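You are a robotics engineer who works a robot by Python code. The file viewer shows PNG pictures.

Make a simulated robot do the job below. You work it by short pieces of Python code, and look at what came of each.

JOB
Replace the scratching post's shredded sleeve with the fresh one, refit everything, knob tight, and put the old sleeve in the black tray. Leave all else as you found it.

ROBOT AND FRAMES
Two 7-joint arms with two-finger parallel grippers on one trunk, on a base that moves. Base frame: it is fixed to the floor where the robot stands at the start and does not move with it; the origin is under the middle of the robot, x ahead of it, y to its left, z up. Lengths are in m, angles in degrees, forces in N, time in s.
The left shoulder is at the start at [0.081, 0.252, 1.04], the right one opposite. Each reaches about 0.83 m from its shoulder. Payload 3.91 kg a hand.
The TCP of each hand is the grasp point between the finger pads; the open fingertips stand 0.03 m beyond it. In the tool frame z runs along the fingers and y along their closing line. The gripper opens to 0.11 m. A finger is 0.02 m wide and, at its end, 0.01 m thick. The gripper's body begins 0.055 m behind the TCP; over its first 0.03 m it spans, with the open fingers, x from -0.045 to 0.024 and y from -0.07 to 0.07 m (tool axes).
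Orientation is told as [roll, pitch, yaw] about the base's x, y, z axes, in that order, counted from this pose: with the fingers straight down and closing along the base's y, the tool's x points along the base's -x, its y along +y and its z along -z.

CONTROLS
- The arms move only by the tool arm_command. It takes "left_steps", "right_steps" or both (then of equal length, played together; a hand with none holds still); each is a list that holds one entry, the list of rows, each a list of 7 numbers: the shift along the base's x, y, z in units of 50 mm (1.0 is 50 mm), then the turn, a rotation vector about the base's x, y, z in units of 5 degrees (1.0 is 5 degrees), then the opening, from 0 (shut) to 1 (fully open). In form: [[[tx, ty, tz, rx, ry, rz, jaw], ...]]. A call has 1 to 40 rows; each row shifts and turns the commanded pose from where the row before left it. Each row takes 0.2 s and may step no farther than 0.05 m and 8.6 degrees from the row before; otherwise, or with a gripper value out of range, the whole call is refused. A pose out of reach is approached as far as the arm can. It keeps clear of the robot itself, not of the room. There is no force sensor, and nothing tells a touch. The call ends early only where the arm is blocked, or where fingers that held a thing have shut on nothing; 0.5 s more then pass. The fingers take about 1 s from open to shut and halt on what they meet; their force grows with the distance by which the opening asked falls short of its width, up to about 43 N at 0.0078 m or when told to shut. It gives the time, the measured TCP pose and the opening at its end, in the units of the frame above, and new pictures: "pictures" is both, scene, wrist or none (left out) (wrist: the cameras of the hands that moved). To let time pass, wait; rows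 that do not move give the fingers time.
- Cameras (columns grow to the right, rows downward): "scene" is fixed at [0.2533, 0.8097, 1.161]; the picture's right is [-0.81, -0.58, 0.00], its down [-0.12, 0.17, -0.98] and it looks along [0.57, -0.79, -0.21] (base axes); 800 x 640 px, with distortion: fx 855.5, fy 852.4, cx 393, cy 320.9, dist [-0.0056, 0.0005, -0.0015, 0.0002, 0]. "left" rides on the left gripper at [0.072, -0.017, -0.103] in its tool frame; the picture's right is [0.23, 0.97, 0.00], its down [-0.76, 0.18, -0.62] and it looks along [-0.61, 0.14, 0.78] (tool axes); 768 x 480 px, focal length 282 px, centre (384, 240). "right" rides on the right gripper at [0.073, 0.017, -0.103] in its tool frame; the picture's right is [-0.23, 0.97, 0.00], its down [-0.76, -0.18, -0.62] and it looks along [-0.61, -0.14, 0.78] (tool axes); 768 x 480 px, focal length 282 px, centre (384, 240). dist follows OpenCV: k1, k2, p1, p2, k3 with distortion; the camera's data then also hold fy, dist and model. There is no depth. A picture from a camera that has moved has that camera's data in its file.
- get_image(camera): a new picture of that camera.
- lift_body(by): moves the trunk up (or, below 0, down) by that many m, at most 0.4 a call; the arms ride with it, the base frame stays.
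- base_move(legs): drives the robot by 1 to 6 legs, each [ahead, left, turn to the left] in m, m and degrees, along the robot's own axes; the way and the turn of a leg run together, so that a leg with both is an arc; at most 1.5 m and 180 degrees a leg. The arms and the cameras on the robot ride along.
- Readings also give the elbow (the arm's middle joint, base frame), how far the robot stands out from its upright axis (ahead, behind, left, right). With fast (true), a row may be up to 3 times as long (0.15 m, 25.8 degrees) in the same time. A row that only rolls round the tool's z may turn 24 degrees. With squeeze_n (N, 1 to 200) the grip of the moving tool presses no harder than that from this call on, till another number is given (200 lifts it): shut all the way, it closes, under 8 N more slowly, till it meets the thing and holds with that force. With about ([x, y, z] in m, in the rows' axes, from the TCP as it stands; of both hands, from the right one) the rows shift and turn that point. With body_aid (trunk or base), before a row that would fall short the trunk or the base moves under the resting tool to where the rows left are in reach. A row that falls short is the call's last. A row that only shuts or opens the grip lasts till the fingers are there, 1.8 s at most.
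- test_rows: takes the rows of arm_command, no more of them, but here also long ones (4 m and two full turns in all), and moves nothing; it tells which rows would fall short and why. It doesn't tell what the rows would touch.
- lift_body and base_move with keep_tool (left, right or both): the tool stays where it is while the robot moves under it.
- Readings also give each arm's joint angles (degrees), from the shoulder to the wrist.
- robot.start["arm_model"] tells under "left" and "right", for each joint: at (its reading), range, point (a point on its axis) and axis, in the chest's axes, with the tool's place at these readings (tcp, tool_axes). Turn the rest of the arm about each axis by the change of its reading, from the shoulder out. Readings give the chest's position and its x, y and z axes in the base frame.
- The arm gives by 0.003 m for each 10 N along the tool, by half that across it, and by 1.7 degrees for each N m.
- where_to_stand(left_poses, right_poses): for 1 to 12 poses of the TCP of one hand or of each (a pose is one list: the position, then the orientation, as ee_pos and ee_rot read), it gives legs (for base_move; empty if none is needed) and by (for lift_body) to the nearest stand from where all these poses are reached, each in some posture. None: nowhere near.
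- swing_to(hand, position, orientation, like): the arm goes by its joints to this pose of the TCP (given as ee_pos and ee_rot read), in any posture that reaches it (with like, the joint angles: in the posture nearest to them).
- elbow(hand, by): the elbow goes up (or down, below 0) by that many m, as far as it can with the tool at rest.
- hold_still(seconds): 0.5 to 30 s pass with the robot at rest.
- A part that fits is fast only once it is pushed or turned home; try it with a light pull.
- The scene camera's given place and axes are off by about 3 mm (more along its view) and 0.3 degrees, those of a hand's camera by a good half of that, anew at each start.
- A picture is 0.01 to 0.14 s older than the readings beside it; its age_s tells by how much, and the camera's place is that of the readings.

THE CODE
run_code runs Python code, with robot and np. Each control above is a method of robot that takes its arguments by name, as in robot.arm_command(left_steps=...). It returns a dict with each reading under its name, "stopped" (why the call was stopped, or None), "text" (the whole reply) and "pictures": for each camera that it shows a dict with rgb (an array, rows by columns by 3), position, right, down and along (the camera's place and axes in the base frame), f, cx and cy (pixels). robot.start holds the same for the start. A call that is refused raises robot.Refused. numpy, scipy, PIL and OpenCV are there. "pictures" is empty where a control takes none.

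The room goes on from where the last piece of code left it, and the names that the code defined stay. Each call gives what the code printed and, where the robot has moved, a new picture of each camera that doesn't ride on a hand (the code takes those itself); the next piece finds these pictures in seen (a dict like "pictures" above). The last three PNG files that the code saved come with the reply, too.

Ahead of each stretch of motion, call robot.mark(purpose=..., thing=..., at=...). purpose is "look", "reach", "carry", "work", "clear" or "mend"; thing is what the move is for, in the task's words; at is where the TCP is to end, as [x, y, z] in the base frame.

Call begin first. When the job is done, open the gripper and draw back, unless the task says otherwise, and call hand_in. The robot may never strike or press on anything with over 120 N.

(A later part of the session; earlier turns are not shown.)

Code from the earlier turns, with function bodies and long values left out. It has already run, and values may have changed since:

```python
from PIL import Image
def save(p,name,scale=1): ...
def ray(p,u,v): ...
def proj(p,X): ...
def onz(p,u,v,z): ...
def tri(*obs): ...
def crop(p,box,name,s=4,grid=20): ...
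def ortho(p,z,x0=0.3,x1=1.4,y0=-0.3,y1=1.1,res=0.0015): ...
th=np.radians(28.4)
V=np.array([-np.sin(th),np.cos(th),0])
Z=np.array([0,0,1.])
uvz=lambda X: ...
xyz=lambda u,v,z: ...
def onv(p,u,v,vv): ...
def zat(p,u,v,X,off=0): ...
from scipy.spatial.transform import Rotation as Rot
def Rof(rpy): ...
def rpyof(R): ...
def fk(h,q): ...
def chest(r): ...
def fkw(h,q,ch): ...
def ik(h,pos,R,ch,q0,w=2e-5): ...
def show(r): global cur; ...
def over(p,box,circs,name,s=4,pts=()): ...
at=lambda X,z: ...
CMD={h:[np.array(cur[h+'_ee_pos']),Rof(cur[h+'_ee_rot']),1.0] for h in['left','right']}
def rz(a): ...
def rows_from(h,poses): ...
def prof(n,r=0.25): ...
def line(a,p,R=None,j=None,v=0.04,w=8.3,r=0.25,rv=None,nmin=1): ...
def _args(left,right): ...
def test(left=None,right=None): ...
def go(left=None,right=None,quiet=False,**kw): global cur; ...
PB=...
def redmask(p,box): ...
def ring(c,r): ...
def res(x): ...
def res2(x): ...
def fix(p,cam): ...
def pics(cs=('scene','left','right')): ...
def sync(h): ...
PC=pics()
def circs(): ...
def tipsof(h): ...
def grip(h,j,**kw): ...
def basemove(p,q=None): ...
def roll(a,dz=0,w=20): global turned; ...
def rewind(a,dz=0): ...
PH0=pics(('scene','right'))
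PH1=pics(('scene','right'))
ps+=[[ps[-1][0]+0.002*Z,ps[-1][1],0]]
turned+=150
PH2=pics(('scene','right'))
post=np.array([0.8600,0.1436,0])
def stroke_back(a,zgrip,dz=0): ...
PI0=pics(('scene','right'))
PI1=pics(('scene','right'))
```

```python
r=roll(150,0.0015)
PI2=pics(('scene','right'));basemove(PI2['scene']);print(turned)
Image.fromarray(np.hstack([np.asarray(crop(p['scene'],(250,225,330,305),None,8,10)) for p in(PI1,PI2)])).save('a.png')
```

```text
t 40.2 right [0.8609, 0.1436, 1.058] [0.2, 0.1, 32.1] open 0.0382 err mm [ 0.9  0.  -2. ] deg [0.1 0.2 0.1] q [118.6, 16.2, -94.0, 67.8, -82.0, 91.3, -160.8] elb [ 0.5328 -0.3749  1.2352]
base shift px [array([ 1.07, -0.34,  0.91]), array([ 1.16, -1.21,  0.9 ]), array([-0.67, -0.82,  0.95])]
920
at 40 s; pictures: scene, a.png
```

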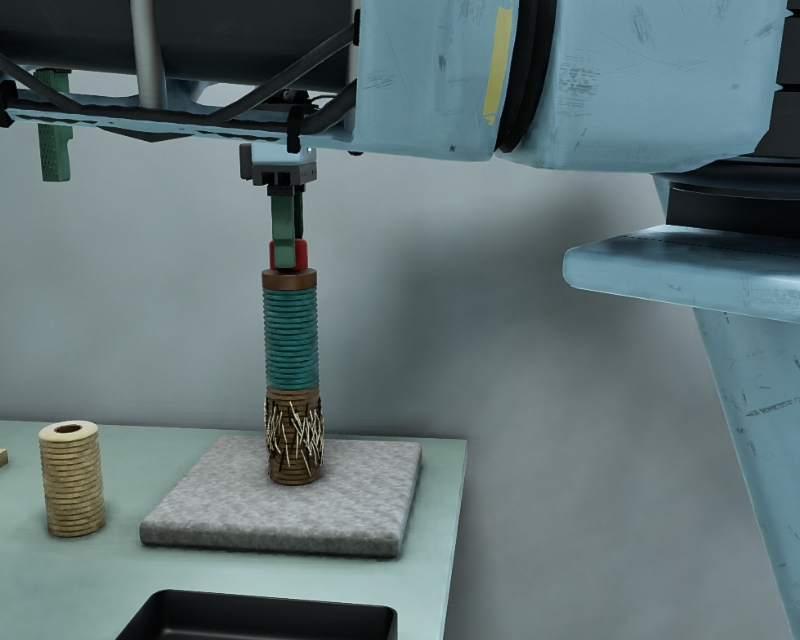

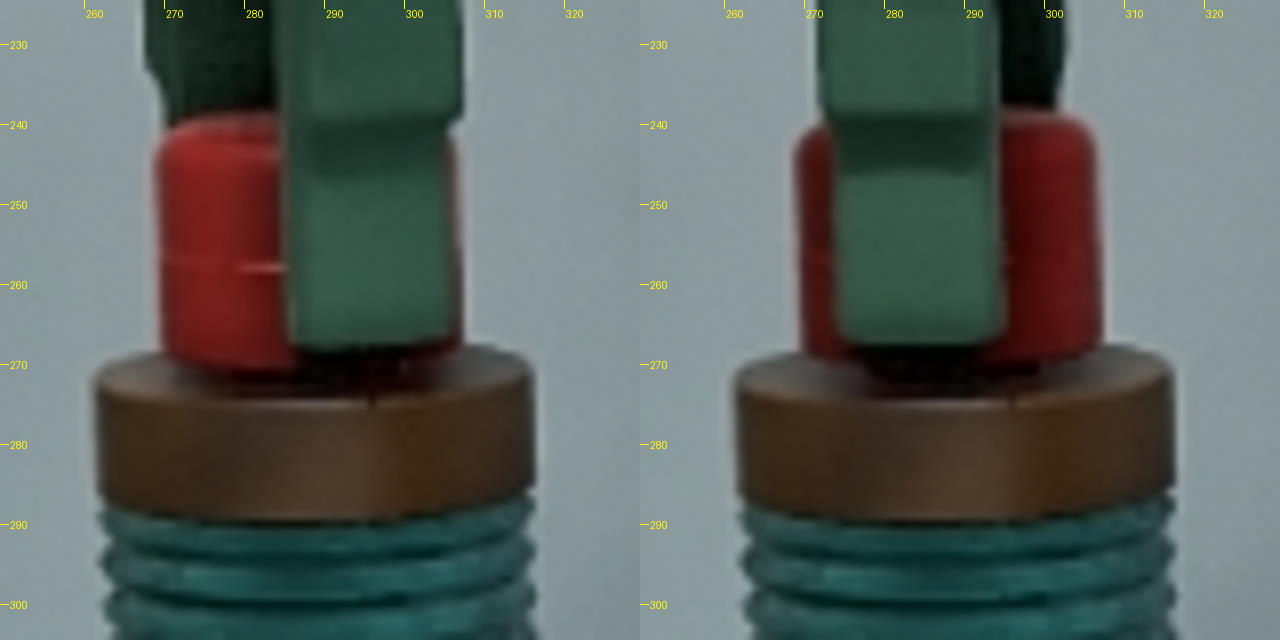

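```python
post=np.array([0.8604,0.1438,0])
r=stroke_back(-300,1.0578,-0.002)
PJ0=pics(('scene','right'))
r=roll(300,0.0035)
PJ1=pics(('scene','right'));basemove(PJ1['scene']);print(turned)
Image.fromarray(np.hstack([np.asarray(crop(p['scene'],(250,225,330,305),None,8,10)) for p in(PJ0,PJ1)])).save('a.png')
Image.fromarray(np.vstack([np.asarray(crop(p['right'],(250,100,550,260),None,4)) for p in(PJ0,PJ1)])).save('b.png')
```

```text
t 44.3 right [0.8608, 0.1441, 1.0578] [0.2, 0.0, 91.8] open 0.0552 err mm [0.4 0.3 0. ] deg [-0.   0.2 -0.2] q [129.6, 13.4, -114.3, 67.8, -64.9, 80.0, 136.0] elb [ 0.5272 -0.358   1.2881]
t 44.8 right [0.8613, 0.1441, 1.0576] [0.2, 0.0, 91.8] open 0.0383 err mm [ 0.5  0.  -0.2] deg [-0.   0.2 -0.2] q [129.6, 13.4, -114.3, 67.8, -64.9, 79.9, 136.1] elb [ 0.5272 -0.358   1.2881]
t 48.6 right [0.8607, 0.1437, 1.0574] [0.1, 0.0, 32.2] open 0.0383 err mm [-0.1 -0.4 -3.9] deg [0.1 0.1 0.2] q [118.8, 16.1, -94.8, 67.8, -81.5, 90.8, -160.9] elb [ 0.5316 -0.3753  1.2401]
base shift px [array([ 1.08, -0.38,  0.9 ]), array([ 1.23, -1.13,  0.86]), array([-0.71, -0.83,  0.96])]
1220
at 49 s; pictures: scene, a.png, b.png
```

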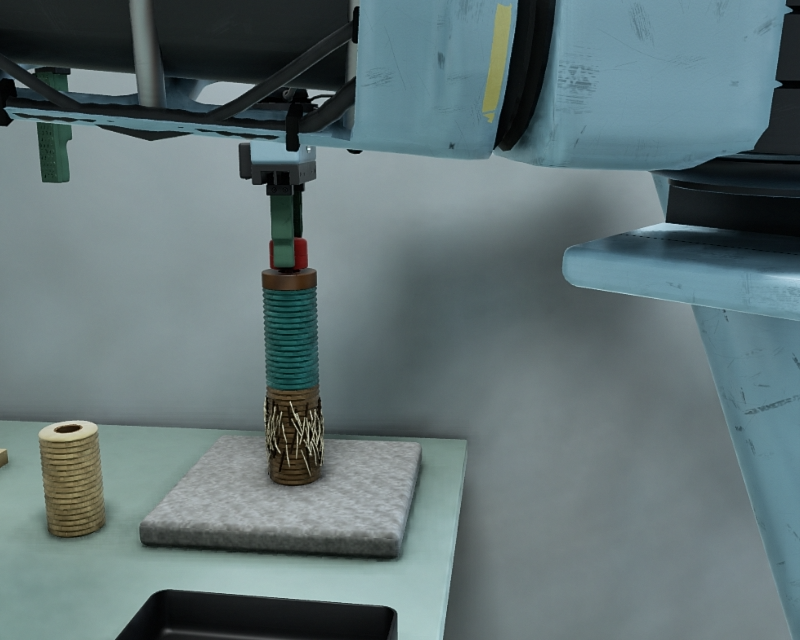

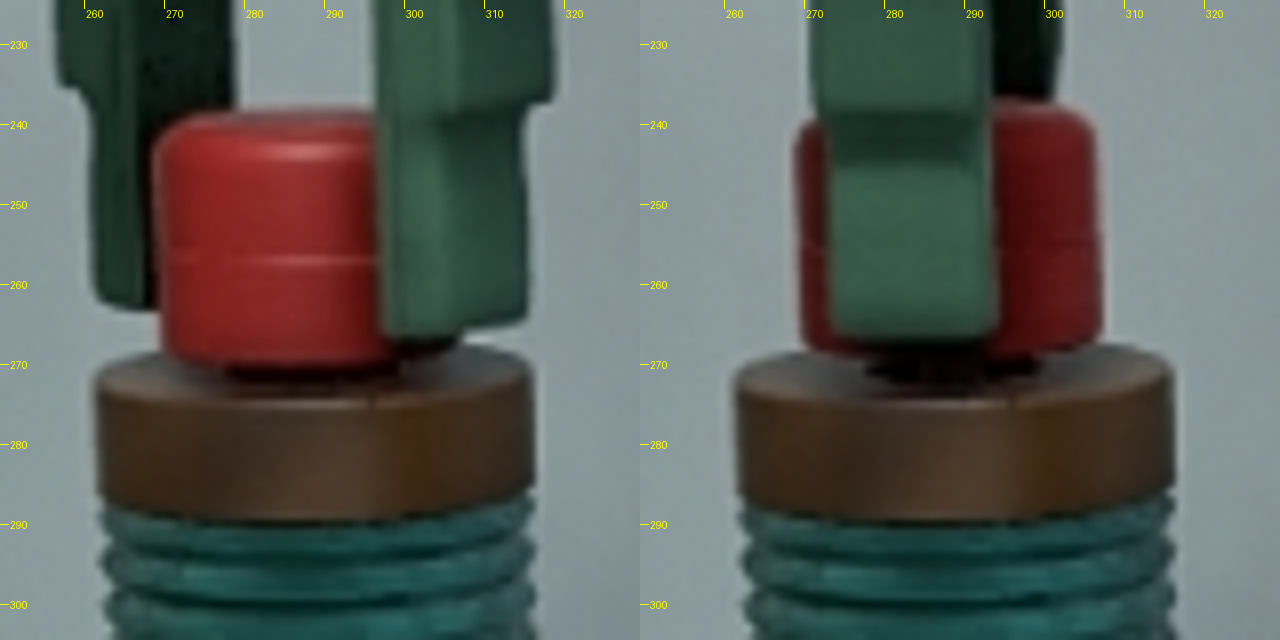

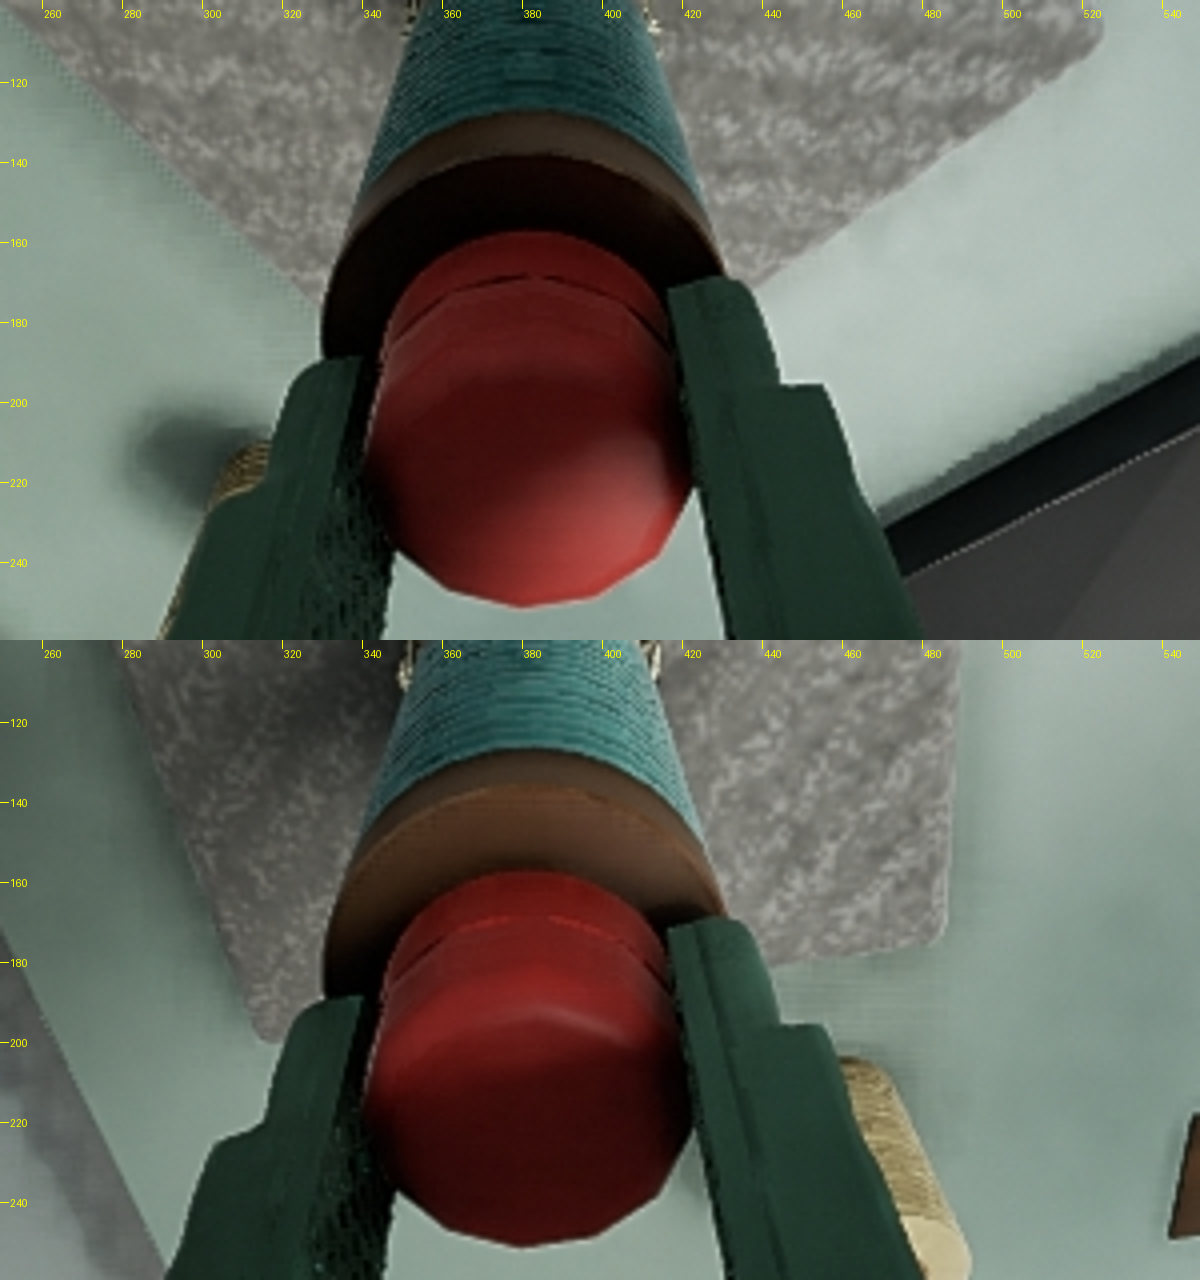

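```python
r=stroke_back(-300,1.059,-0.002)
PK0=pics(('scene','right'))
r=roll(300,0.0038)
PK1=pics(('scene','right'));basemove(PK1['scene']);print(turned)
Image.fromarray(np.hstack([np.asarray(crop(p['scene'],(250,225,330,305),None,8,10)) for p in(PK0,PK1)])).save('a.png')
Image.fromarray(np.vstack([np.asarray(crop(p['right'],(250,100,550,260),None,4)) for p in(PK0,PK1)])).save('b.png')
```

```text
t 52.5 right [0.8597, 0.1439, 1.0583] [0.1, -0.1, 91.9] open 0.0551 err mm [-0.7  0.1 -0.7] deg [ 0.1  0.1 -0.1] q [129.0, 13.5, -113.7, 67.6, -65.4, 80.2, 136.0] elb [ 0.5298 -0.359   1.2861]
t 53.5 right [0.8594, 0.1437, 1.0586] [0.1, -0.2, 91.9] open 0.0389 err mm [-0.3 -0.2  0.3] deg [ 0.2  0.1 -0.1] q [129.0, 13.5, -113.6, 67.6, -65.4, 80.2, 136.0] elb [ 0.5298 -0.359   1.2861]
t 57.5 right [0.86, 0.145, 1.0612] [0.2, -0.1, 32.0] open 0.0389 err mm [ 0.3  1.1 -0.9] deg [0.2 0.  0. ] q [118.6, 16.0, -93.6, 67.5, -82.1, 91.7, -160.8] elb [ 0.529  -0.3754  1.2373]
base shift px [array([ 0.99, -0.4 ,  0.91]), array([ 1.2 , -1.13,  0.9 ]), array([-0.74, -0.87,  0.95])]
1520
at 57 s; pictures: scene, a.png, b.png
```

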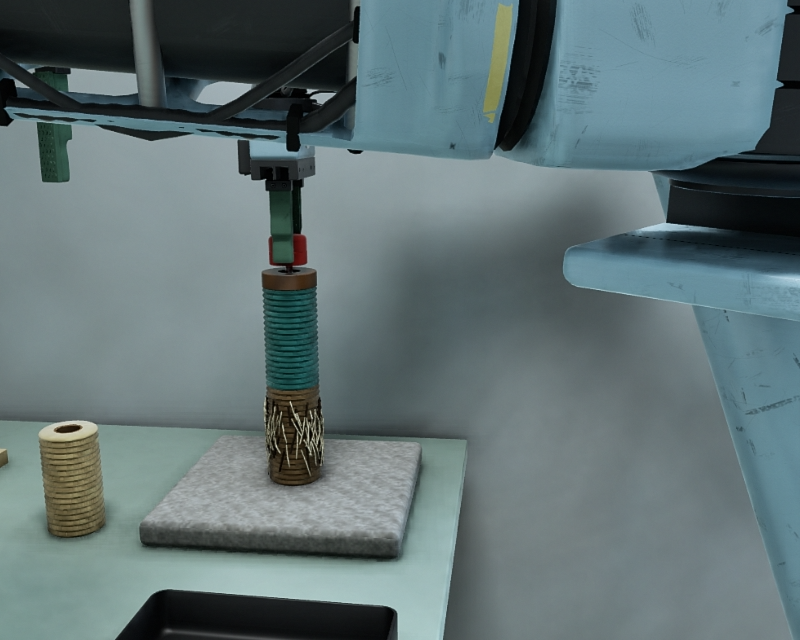

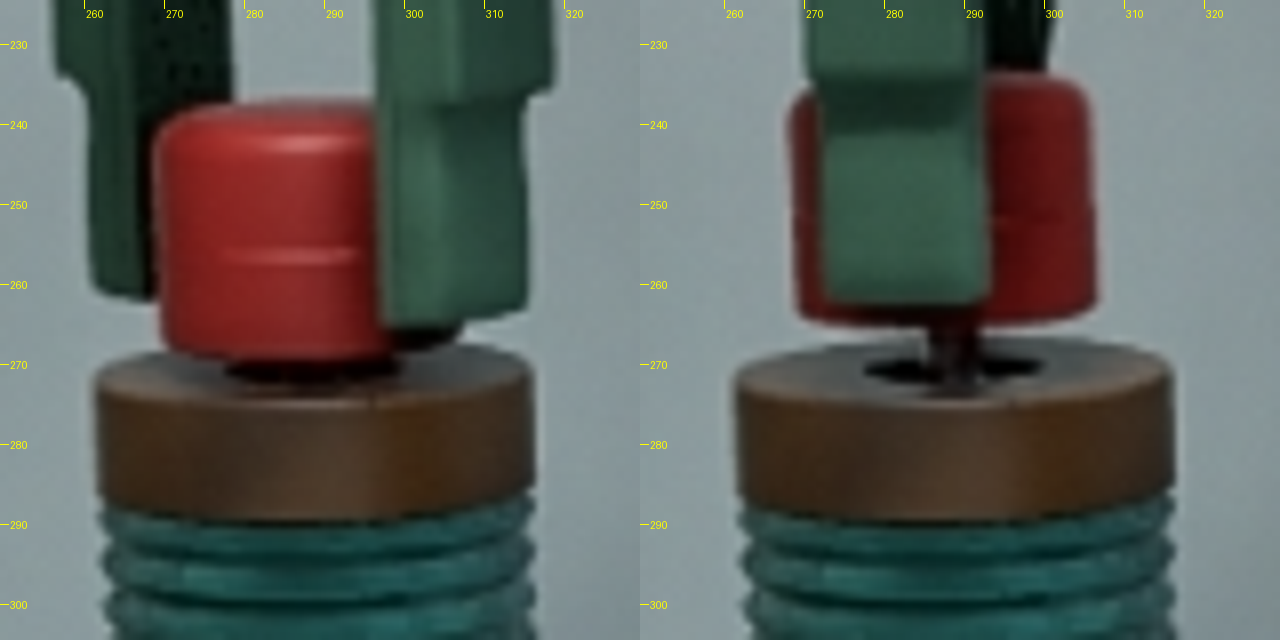

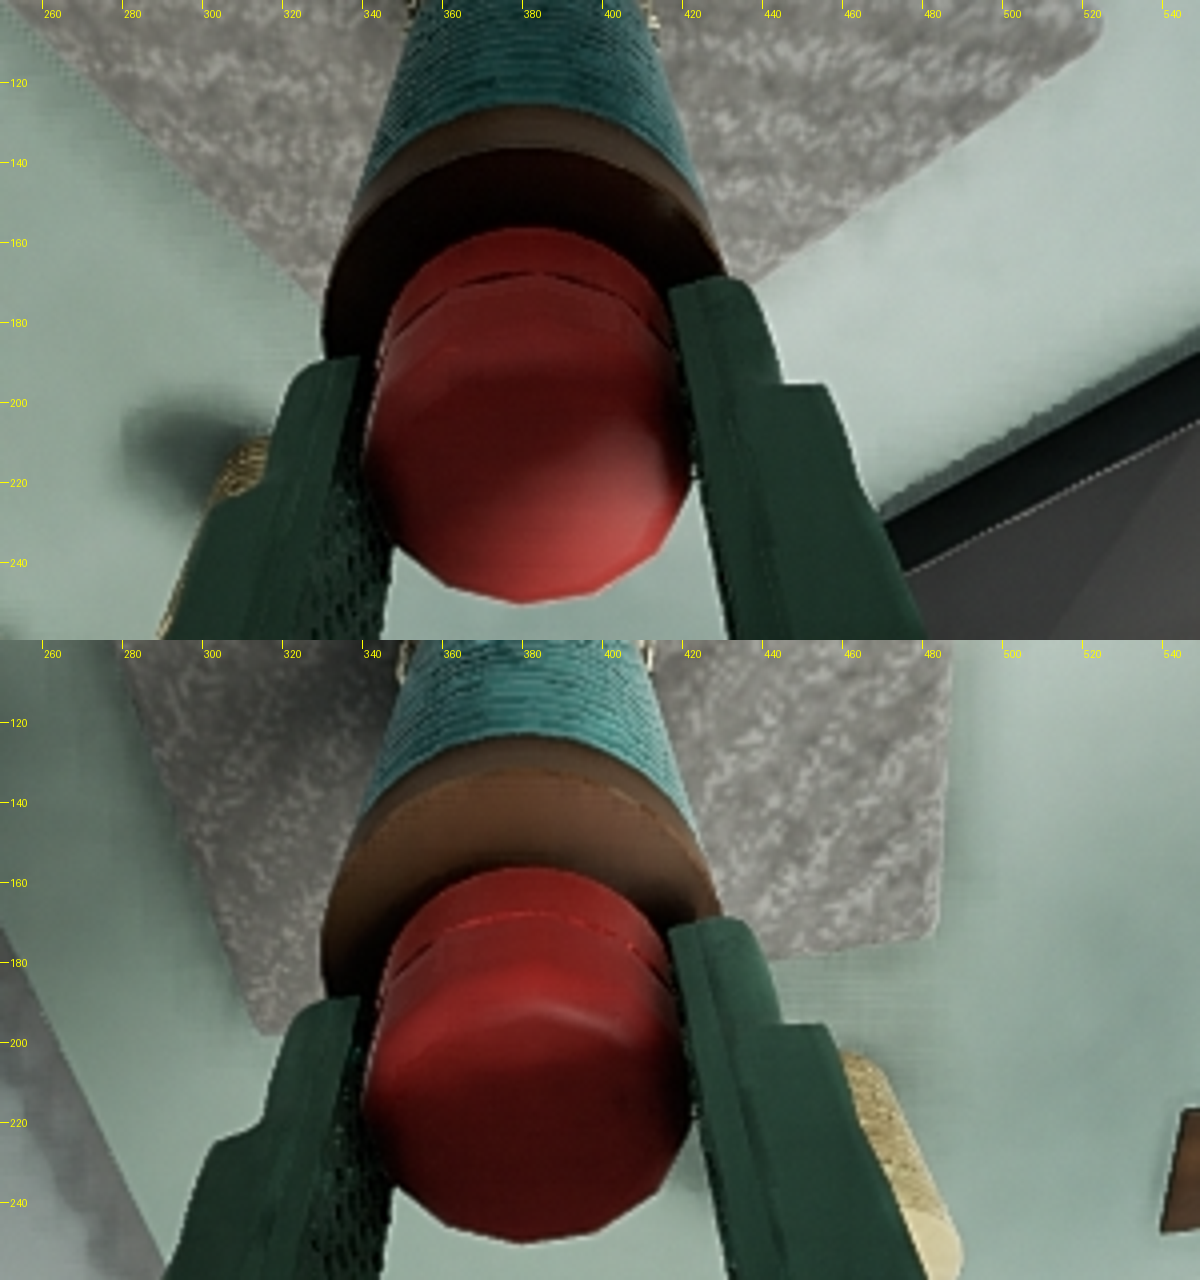

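```python
KNOB_OUT=[CMD['right'][0].copy(),CMD['right'][1].copy(),np.array(cur['right_ee_pos'])]
robot.mark(purpose='carry',thing='knob',at=[0.86,0.144,1.10])
r=go(right=line(CMD['right'],CMD['right'][0]+0.007*Z,v=0.005))
p=pics(('scene',));basemove(p['scene'])
if r['right_ee_pos'][2]>CMD['right'][0][2]-0.003:
    r=go(right=line(CMD['right'],CMD['right'][0]+0.03*Z,v=0.01))
PL=pics();basemove(PL['scene'])
crop(PL['scene'],(230,180,350,305),'a.png',8,10);crop(PL['right'],(250,60,550,280),'b.png',4)
```

```text
t 58.3 right [0.8597, 0.1445, 1.0694] [0.2, 0.1, 31.8] open 0.0392 err mm [0.  0.6 0.3] deg [ 0.1  0.2 -0.2] q [119.2, 15.8, -93.2, 67.0, -81.6, 92.5, -160.9] elb [ 0.5349 -0.3744  1.2403]
base shift px [array([ 1.05, -0.34,  0.91]), array([ 1.17, -1.15,  0.88]), array([-0.71, -0.82,  0.93])]
t 59.5 right [0.8601, 0.143, 1.0985] [0.3, -0.1, 31.9] open 0.0383 err mm [ 0.4 -0.9 -0.6] deg [ 0.3  0.1 -0.1] q [121.6, 15.4, -91.9, 65.5, -80.4, 95.2, -161.7] elb [ 0.5291 -0.3688  1.2546]
base shift px [array([ 1.01, -0.3 ,  0.91]), array([ 1.3 , -1.03,  0.9 ]), array([-0.73, -0.87,  0.94])]
at 59 s; pictures: scene, a.png, b.png
```

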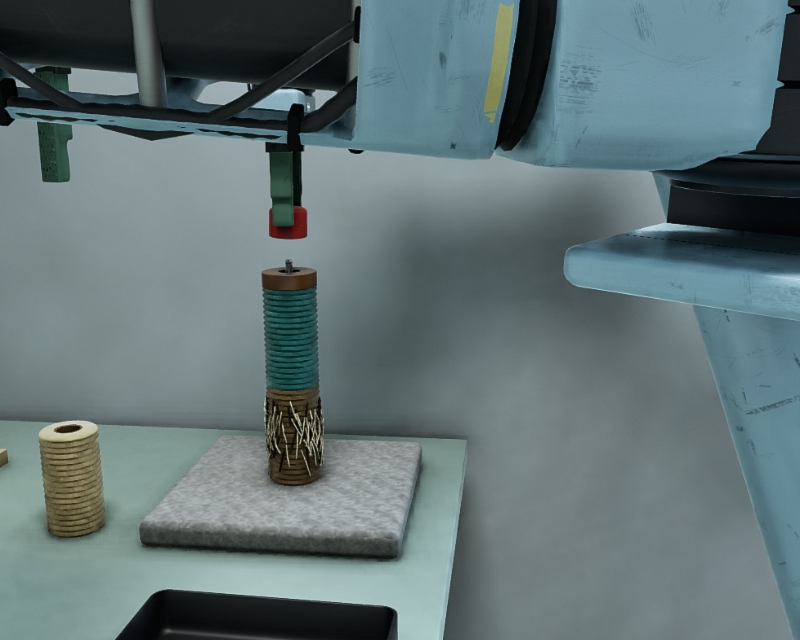

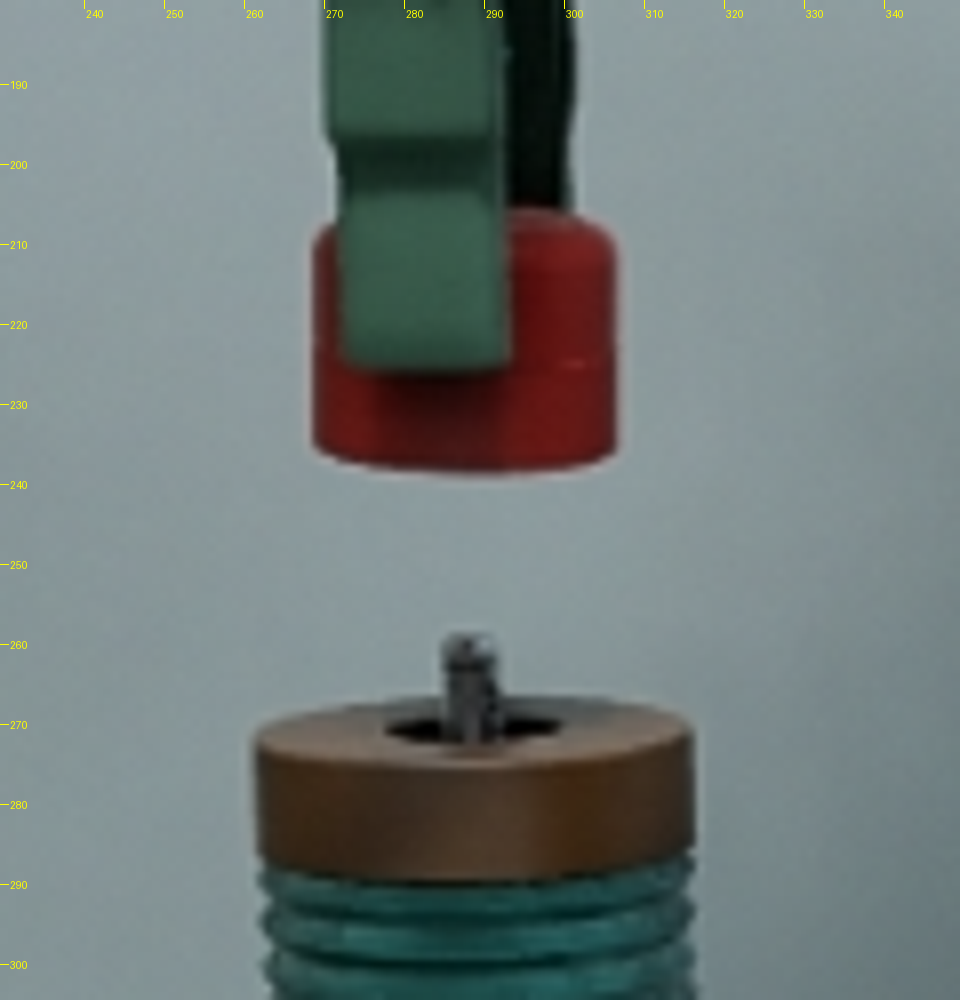

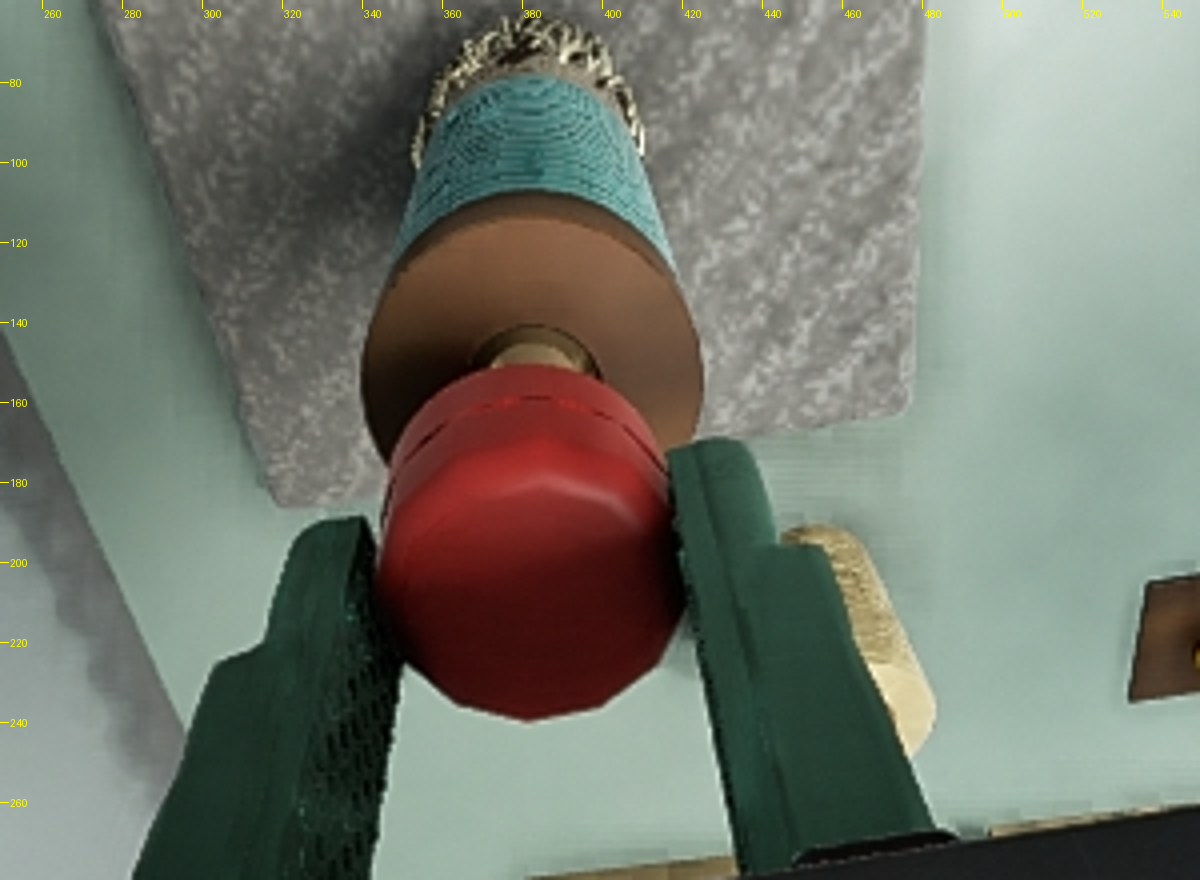

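```python
p2=pics(('scene','right'))
Image.fromarray(np.hstack([np.asarray(crop(q['scene'],(250,195,330,305),None,5,10)) for q in(PK1,p,PL,p2)])).save('a.png')
Image.fromarray(np.hstack([np.asarray(crop(q['right'],(310,120,460,270),None,4)) for q in(PL,p2)])).save('b.png')
print(cur['text'])
```

```text
t: 59.5
left_ee_pos: [0.8023, 0.5065, 1.1579]
left_ee_rot: [0.1, 0.0, 0.0]
left_opening: 0.1101
left_joint angles: [113.3, 41.2, -67.1, 87.2, -88.9, 115.1, -133.3]
left_elbow: [0.588, 0.6905, 1.2206]
right_ee_pos: [0.8601, 0.143, 1.0985]
right_ee_rot: [0.3, -0.1, 31.9]
right_opening: 0.0383
right_joint angles: [121.6, 15.4, -91.9, 65.5, -80.4, 95.2, -161.7]
right_elbow: [0.6408, -0.0728, 1.2546]
right joints allow a turn about the tool's z of: [340.0, -10.0]
trunk travel left (down, up): [-0.451, 0.063]
robot x, y, heading: [0.2755, 0.2411, 0.3]
stands out: [0.639, 0.28, 0.528, 0.381]
chest position: [0.3023, 0.2399, 1.2005]
chest axes: [[0.9371, -0.0029, -0.3491], [0.0031, 1.0, 0.0001], [0.3491, -0.0012, 0.9371]]
at 59 s; pictures: a.png, b.png
```

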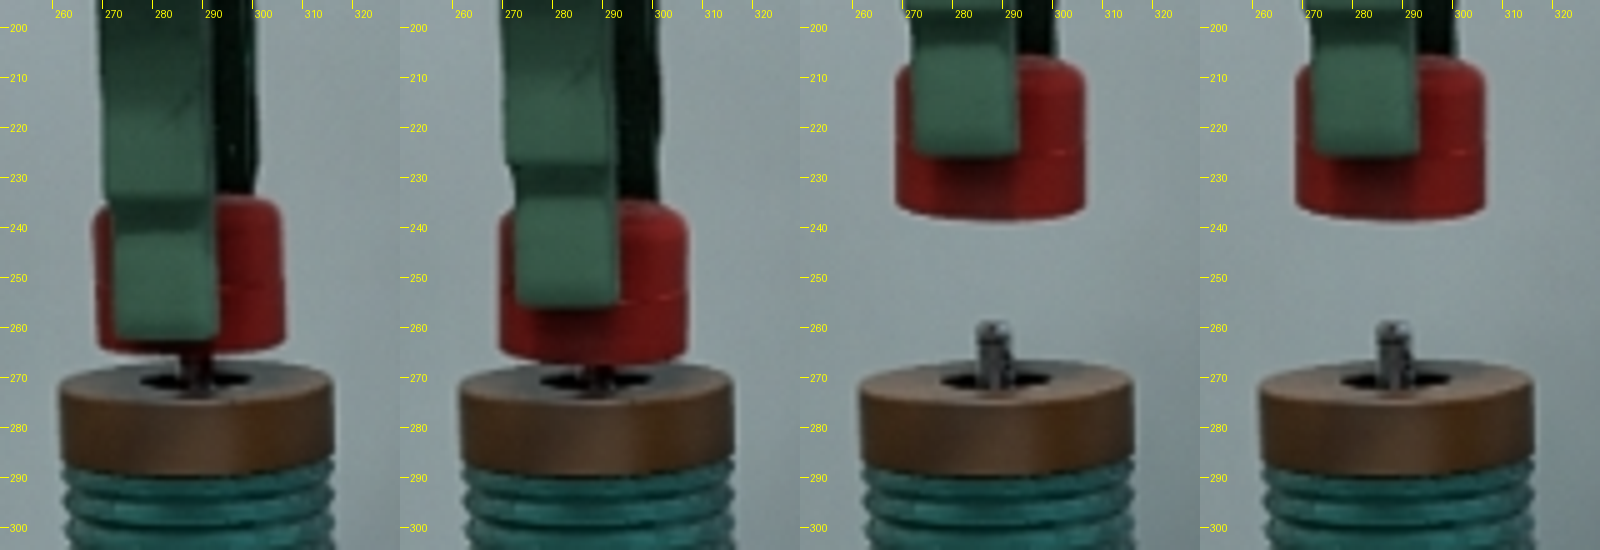

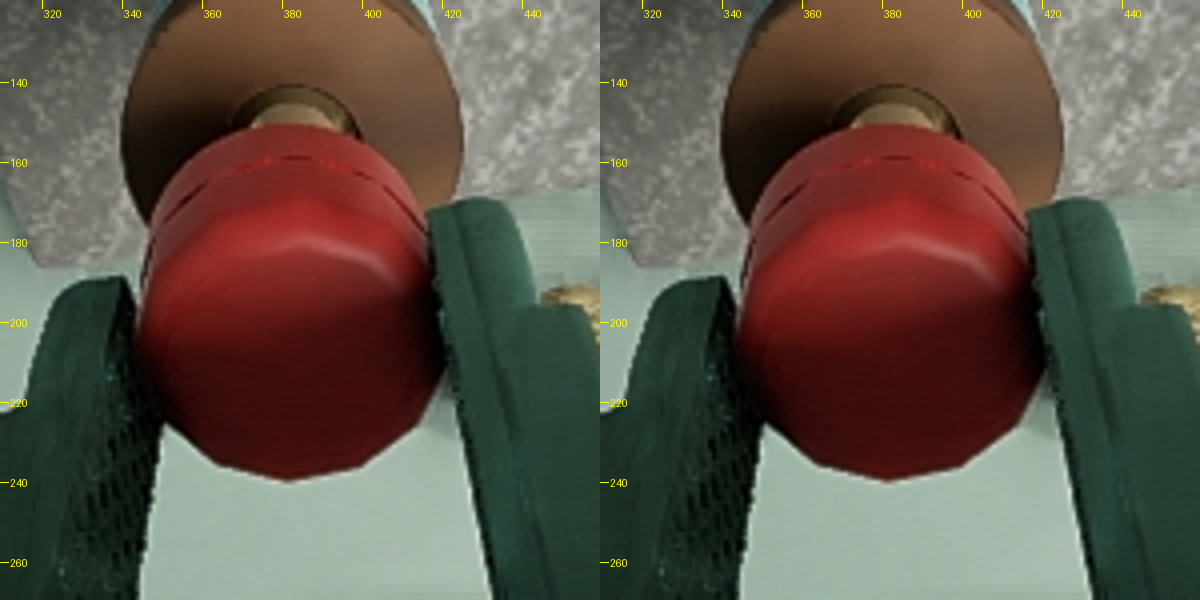

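```python
def predict(h,ps,q=None,every=4):
    q=np.array(cur[h+'_joint angles'] if q is None else q,float);c=chest(cur)
    for i,(p,R,j) in enumerate(ps):
        q,e,pts=ik(h,np.array(p),R,c,q)
        if i%every==every-1 or i==len(ps)-1: print(i,np.round(q),'e %.4f'%e,'elb',np.round(uvz(pts[3]),3),'wr',np.round(uvz(pts[5]),3))
    return q
print('check');predict('right',line([np.array([0.5703,0.1903,1.2185]),Rof([0,0,0]),1],[.866,.142,1.135],rv=[0,0,-195]),[120.7,14.6,-57.8,116.8,-63.6,115.2,-69.2],every=40)
def side(hd,al=30):
    a=np.radians(hd)+th;h=np.array([np.cos(a),np.sin(a),0]);al=np.radians(al)
    z=np.cos(al)*h-np.sin(al)*Z;x=np.sin(al)*h+np.cos(al)*Z
    return np.stack([x,np.cross(z,x),z],1),h
def tcp_for(X,R): return np.array(X)-0.008*R[:,2]
post=np.array([0.8603,0.1438,0]);print(uvz(post))
Rpark=Rot.from_rotvec(-12*V,degrees=True).as_matrix()@CMD['right'][1]
pr=line(CMD['right'],xyz(0.715,-0.26,1.335),Rpark,v=0.03)
Rp,hp=side(-72)
sync('left')
pl=line(CMD['left'],tcp_for(at(post,0.965),Rp)-0.075*hp+0.015*Z,Rp,0.82)
print(len(pr),len(pl));print('R');predict('right',pr);print('L');predict('left',pl)
test(left=pl,right=pr)
```

```text
check
28 [122.  14. -85.  61. -84. 102.  63.] e 0.0000 elb [ 0.537 -0.361  1.26 ] wr [ 0.829 -0.287  1.325]
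[ 0.8252 -0.2827  0.    ]
11 21
R
3 [ 129.   21.  -88.   76.  -77.   99. -156.] e 0.0000 elb [ 0.498 -0.391  1.295] wr [ 0.775 -0.275  1.368]
7 [ 138.   26.  -82.   82.  -72.  104. -151.] e 0.0000 elb [ 0.461 -0.398  1.343] wr [ 0.709 -0.265  1.47 ]
10 [ 143.   27.  -80.   81.  -69.  108. -151.] e 0.0000 elb [ 0.444 -0.394  1.367] wr [ 0.676 -0.26   1.521]
L
3 [ 109.   40.  -65.   87.  -84.  109. -115.] e 0.0000 elb [0.849 0.317 1.2  ] wr [0.949 0.053 1.324]
7 [100.  39. -62.  93. -81.  91. -83.] e 0.0000 elb [0.847 0.317 1.157] wr [0.934 0.042 1.267]
11 [ 90.  39. -61. 102. -91.  69. -49.] e 0.0000 elb [0.838 0.319 1.109] wr [0.889 0.028 1.199]
15 [  77.   32.  -60.  110. -122.   56.   -4.] e 0.0000 elb [0.815 0.293 1.043] wr [ 0.816 -0.004  1.129]
19 [  65.   20.  -56.  110. -153.   59.   25.] e 0.0000 elb [0.768 0.245 0.975] wr [ 0.754 -0.044  1.083]
20 [  64.   19.  -56.  110. -155.   59.   27.] e 0.0000 elb [0.762 0.24  0.97 ] wr [ 0.749 -0.048  1.079]
test: every row is in reach
at 59 s; pictures: scene
```

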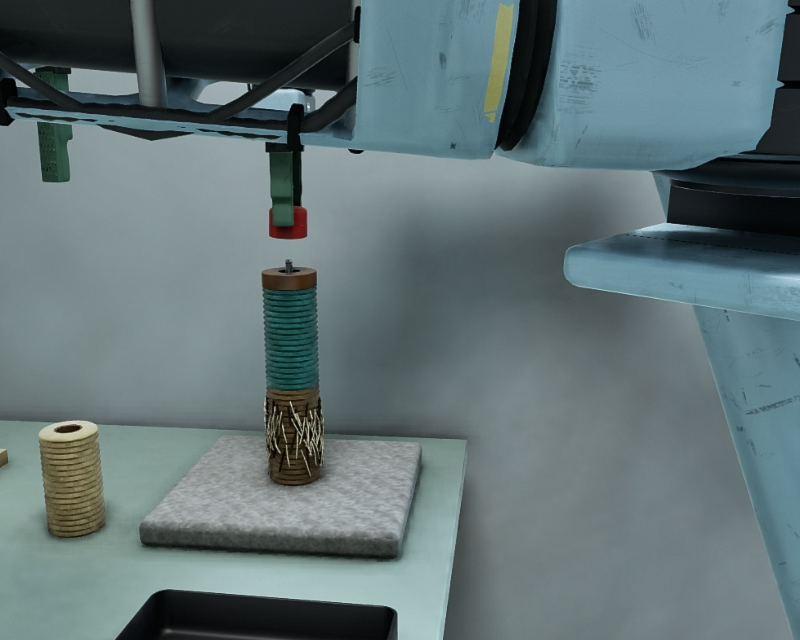

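```python
# fresh sleeve from the right hand's pictures
for q,uv in[(PC['right'],(250+440/4-.5,100+716/4-.5)),(fix(PB['right'],'right'),(250+454.5/4-.5,100+633/4-.5))]:
    print(tri((q,*uv),(PC['scene'],67.7,428))) 
fresh=np.array([0.992,0.330,0])
def seq(hd,hdp,hdt,hdf,al):
    Rp,hp=side(hd,al);Rk,hk=side(hdp,al);Rt,ht=side(hdt,al);Rf,hf=side(hdf,al)
    park=xyz(.82,-.083,0);tray=xyz(.81,.09,0)
    T=lambda X,z,R:[tcp_for(at(X,z),R),R,.8]
    return [T(post-.075*hp,.98,Rp),T(post,.965,Rp),T(post,1.12,Rp),T(park,1.0,Rk),T(park,.834,Rk),T(park-.03*hk,.95,Rk),T(post-.06*hp,.89,Rp),T(post,.86,Rp),T(post,1.125,Rp),T(tray,1.0,Rt),T(tray,.845,Rt),T(tray-.02*ht,.95,Rt),T(fresh-.06*hf,.88,Rf),T(fresh,.84,Rf),T(fresh,1.0,Rf),T(post,1.125,Rp),T(post,.86,Rp)]
for cfg in[(-72,-72,-72,-65,30),(-88,-88,-85,-70,33)]:
    print(cfg);W=seq(*cfg);a=CMD['left'];q=None
    for w in W:
        q=predict('left',line(a,w[0],w[1]),q,every=99);a=w
    test(left=W)
```

```text
(array([1.0046, 0.3261, 0.8663]), [0.0006906255018649627, 0.0006906255018648341])
(array([1.0074, 0.324 , 0.8649]), [0.0004059010430436357, 0.0004059010430435432])
(-72, -72, -72, -65, 30)
20 [  64.   19.  -56.  110. -155.   59.   27.] e 0.0000 elb [0.762 0.24  0.97 ] wr [ 0.749 -0.048  1.079]
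1 [  69.    9.  -58.   91. -155.   52.   23.] e 0.0000 elb [0.757 0.178 0.984] wr [ 0.772 -0.12   1.064]
4 [  83.    6.  -51.   96. -144.   69.   24.] e 0.0000 elb [0.791 0.144 1.059] wr [ 0.772 -0.12   1.219]
6 [  56.   40.  -47.  128. -144.   58.   24.] e 0.0000 elb [0.765 0.368 0.987] wr [0.767 0.08  1.099]
5 [  42.   37.  -52.  111. -157.   35.   18.] e 0.0000 elb [0.708 0.383 0.939] wr [0.767 0.08  0.933]
3 [  47.   45.  -47.  129. -149.   50.   24.] e 0.0000 elb [0.738 0.409 0.979] wr [0.758 0.109 1.049]
5 [  55.   15.  -56.   99. -161.   47.   21.] e 0.0000 elb [0.724 0.24  0.934] wr [ 0.754 -0.063  0.989]
1 [  60.    7.  -58.   80. -160.   39.   18.] e 0.0000 elb [0.719 0.184 0.945] wr [ 0.772 -0.12   0.959]
8 [  82.    4.  -49.   96. -145.   71.   22.] e 0.0000 elb [0.784 0.137 1.053] wr [ 0.772 -0.12   1.224]
11 [  17.   80.  -16.  143. -132.   29.   25.] e 0.0000 elb [0.695 0.554 1.127] wr [0.757 0.253 1.099]
4 [  13.   64.  -32.  125. -144.   18.   10.] e 0.0000 elb [0.661 0.533 1.031] wr [0.757 0.253 0.944]
3 [   1.   80.  -11.  140. -143.   21.   26.] e 0.0000 elb [0.679 0.563 1.122] wr [0.751 0.272 1.049]
9 [  60.   26.  -44.   80. -131.   36.   -6.] e 0.0000 elb [0.766 0.289 0.971] wr [0.932 0.028 0.979]
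1 [  67.   15.  -48.   56. -121.   27.  -21.] e 0.0000 elb [0.768 0.214 0.983] wr [ 0.957 -0.026  0.939]
4 [  75.   20.  -44.   75. -130.   47.   -2.] e 0.0000 elb [0.802 0.231 1.026] wr [ 0.957 -0.026  1.099]
7 [  82.    5.  -49.   96. -145.   71.   22.] e 0.0000 elb [0.785 0.138 1.054] wr [ 0.772 -0.12   1.224]
8 [  60.    7.  -58.   80. -160.   39.   19.] e 0.0000 elb [0.72  0.184 0.946] wr [ 0.772 -0.12   0.959]
test: every row is in reach
(-88, -88, -85, -70, 33)
18 [  74.   25.  -61.  101. -125.   49.    5.] e 0.0000 elb [0.8   0.258 1.018] wr [ 0.817 -0.042  1.088]
1 [  77.   13.  -63.   85. -126.   46.    1.] e 0.0000 elb [0.788 0.186 1.022] wr [ 0.819 -0.117  1.073]
4 [  91.   11.  -57.   89. -119.   60.    7.] e 0.0000 elb [0.816 0.164 1.099] wr [ 0.819 -0.117  1.228]
6 [  67.   46.  -54.  121. -118.   49.    4.] e 0.0000 elb [0.793 0.382 1.035] wr [0.814 0.083 1.108]
5 [  54.   42.  -62.  105. -122.   30.  -10.] e 0.0000 elb [0.754 0.383 0.982] wr [0.814 0.083 0.942]
3 [  60.   51.  -56.  121. -118.   41.   -1.] e 0.0000 elb [0.774 0.418 1.03 ] wr [0.813 0.113 1.058]
5 [  66.   21.  -63.   91. -128.   40.   -3.] e 0.0000 elb [0.773 0.248 0.981] wr [ 0.817 -0.057  0.998]
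1 [  69.   10.  -65.   74. -125.   34.   -9.] e 0.0000 elb [0.759 0.186 0.983] wr [ 0.819 -0.117  0.968]
8 [  91.   11.  -55.   89. -119.   62.    7.] e 0.0000 elb [0.814 0.161 1.097] wr [ 0.819 -0.117  1.233]
11 [ 49.  85. -45. 137. -95.  25. -12.] e 0.0000 elb [0.712 0.548 1.159] wr [0.796 0.255 1.108]
4 [  39.   72.  -57.  121. -100.   14.  -29.] e 0.0000 elb [0.713 0.525 1.079] wr [0.796 0.255 0.953]
3 [ 43.  86. -51. 134. -92.  17. -24.] e 0.0000 elb [0.706 0.553 1.16 ] wr [0.794 0.275 1.058]
9 [  68.   30.  -55.   76. -117.   34.  -12.] e 0.0000 elb [0.792 0.294 1.004] wr [0.952 0.031 0.988]
1 [  72.   16.  -55.   52. -107.   29.  -30.] e 0.0000 elb [0.784 0.212 1.004] wr [ 0.973 -0.026  0.948]
4 [  82.   23.  -54.   71. -117.   45.   -7.] e 0.0000 elb [0.82  0.238 1.059] wr [ 0.973 -0.026  1.108]
7 [  92.   11.  -57.   89. -118.   61.    7.] e 0.0000 elb [0.816 0.163 1.102] wr [ 0.819 -0.117  1.233]
8 [  70.   11.  -67.   74. -125.   33.   -8.] e 0.0000 elb [0.762 0.186 0.987] wr [ 0.819 -0.117  0.968]
test: every row is in reach
at 59 s; pictures: scene
```

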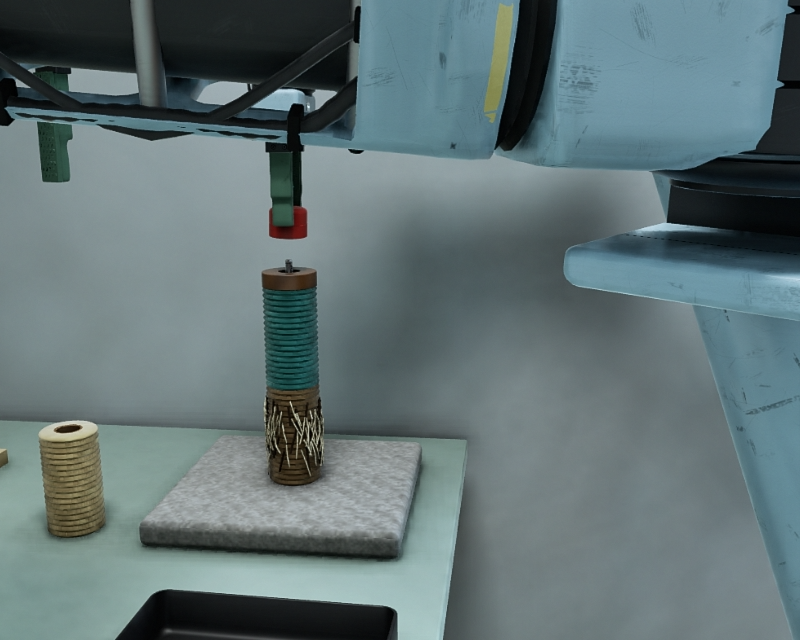

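```python
Rp,hp=side(-86,30)
pl=line(CMD['left'],tcp_for(at(post,0.965),Rp)-0.075*hp+0.012*Z,Rp,0.8)
pr=line(CMD['right'],xyz(0.715,-0.26,1.335),Rpark,v=0.022)
print(len(pl),len(pr))
if test(left=pl,right=pr):
    robot.mark(purpose='reach',thing='teal sleeve with the top cap',at=[float(x) for x in tcp_for(at(post,0.965),Rp)])
    r=go(left=pl,right=pr)
PM=pics()
def circs(): return [(at(post,z),0.0285) for z in(.782,.893,1.004,1.020)]
over(PM['left'],(0,0,768,480),circs(),'a.png',2,tipsof('left'));save(PM['right'],'b.png',2);show(cur)
```

```text
20 15
test: every row is in reach
t 64.0 left [0.8175, 0.2138, 0.9825] [0.2, 60.2, 122.6] open 0.0889 err mm [1.1 0.8 1.5] deg [-0.2 -0.   0. ] q [83.5, 29.8, -76.3, 103.0, -130.7, 36.4, 20.8] elb [0.8241 0.2722 1.0646]
t 64.0 right [0.7531, 0.1129, 1.3354] [-0.5, -12.2, 31.8] open 0.0383 err mm [0.5 1.5 0.4] deg [ 0.3 -0.1 -0.2] q [143.8, 26.5, -80.2, 80.8, -68.5, 106.9, -150.7] elb [ 0.4434 -0.3967  1.3677]
t 64.0 stopped None
left [0.8175, 0.2138, 0.9825] [0.2, 60.2, 122.6] open 0.0889 q [83.5, 29.8, -76.3, 103.0, -130.7, 36.4, 20.8] elbow uvz [0.8241 0.2722 1.0646]
right [0.7531, 0.1129, 1.3354] [-0.5, -12.2, 31.8] open 0.0383 q [143.8, 26.5, -80.2, 80.8, -68.5, 106.9, -150.7] elbow uvz [ 0.4434 -0.3967  1.3677]
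chest [0.3023, 0.2401, 1.2004] [0.937, -0.0029, -0.3493] base [0.2755, 0.2412, 0.3] [0.606, 0.28, 0.46, 0.447] [-0.451, 0.063]
at 64 s; pictures: scene, a.png, b.png
```

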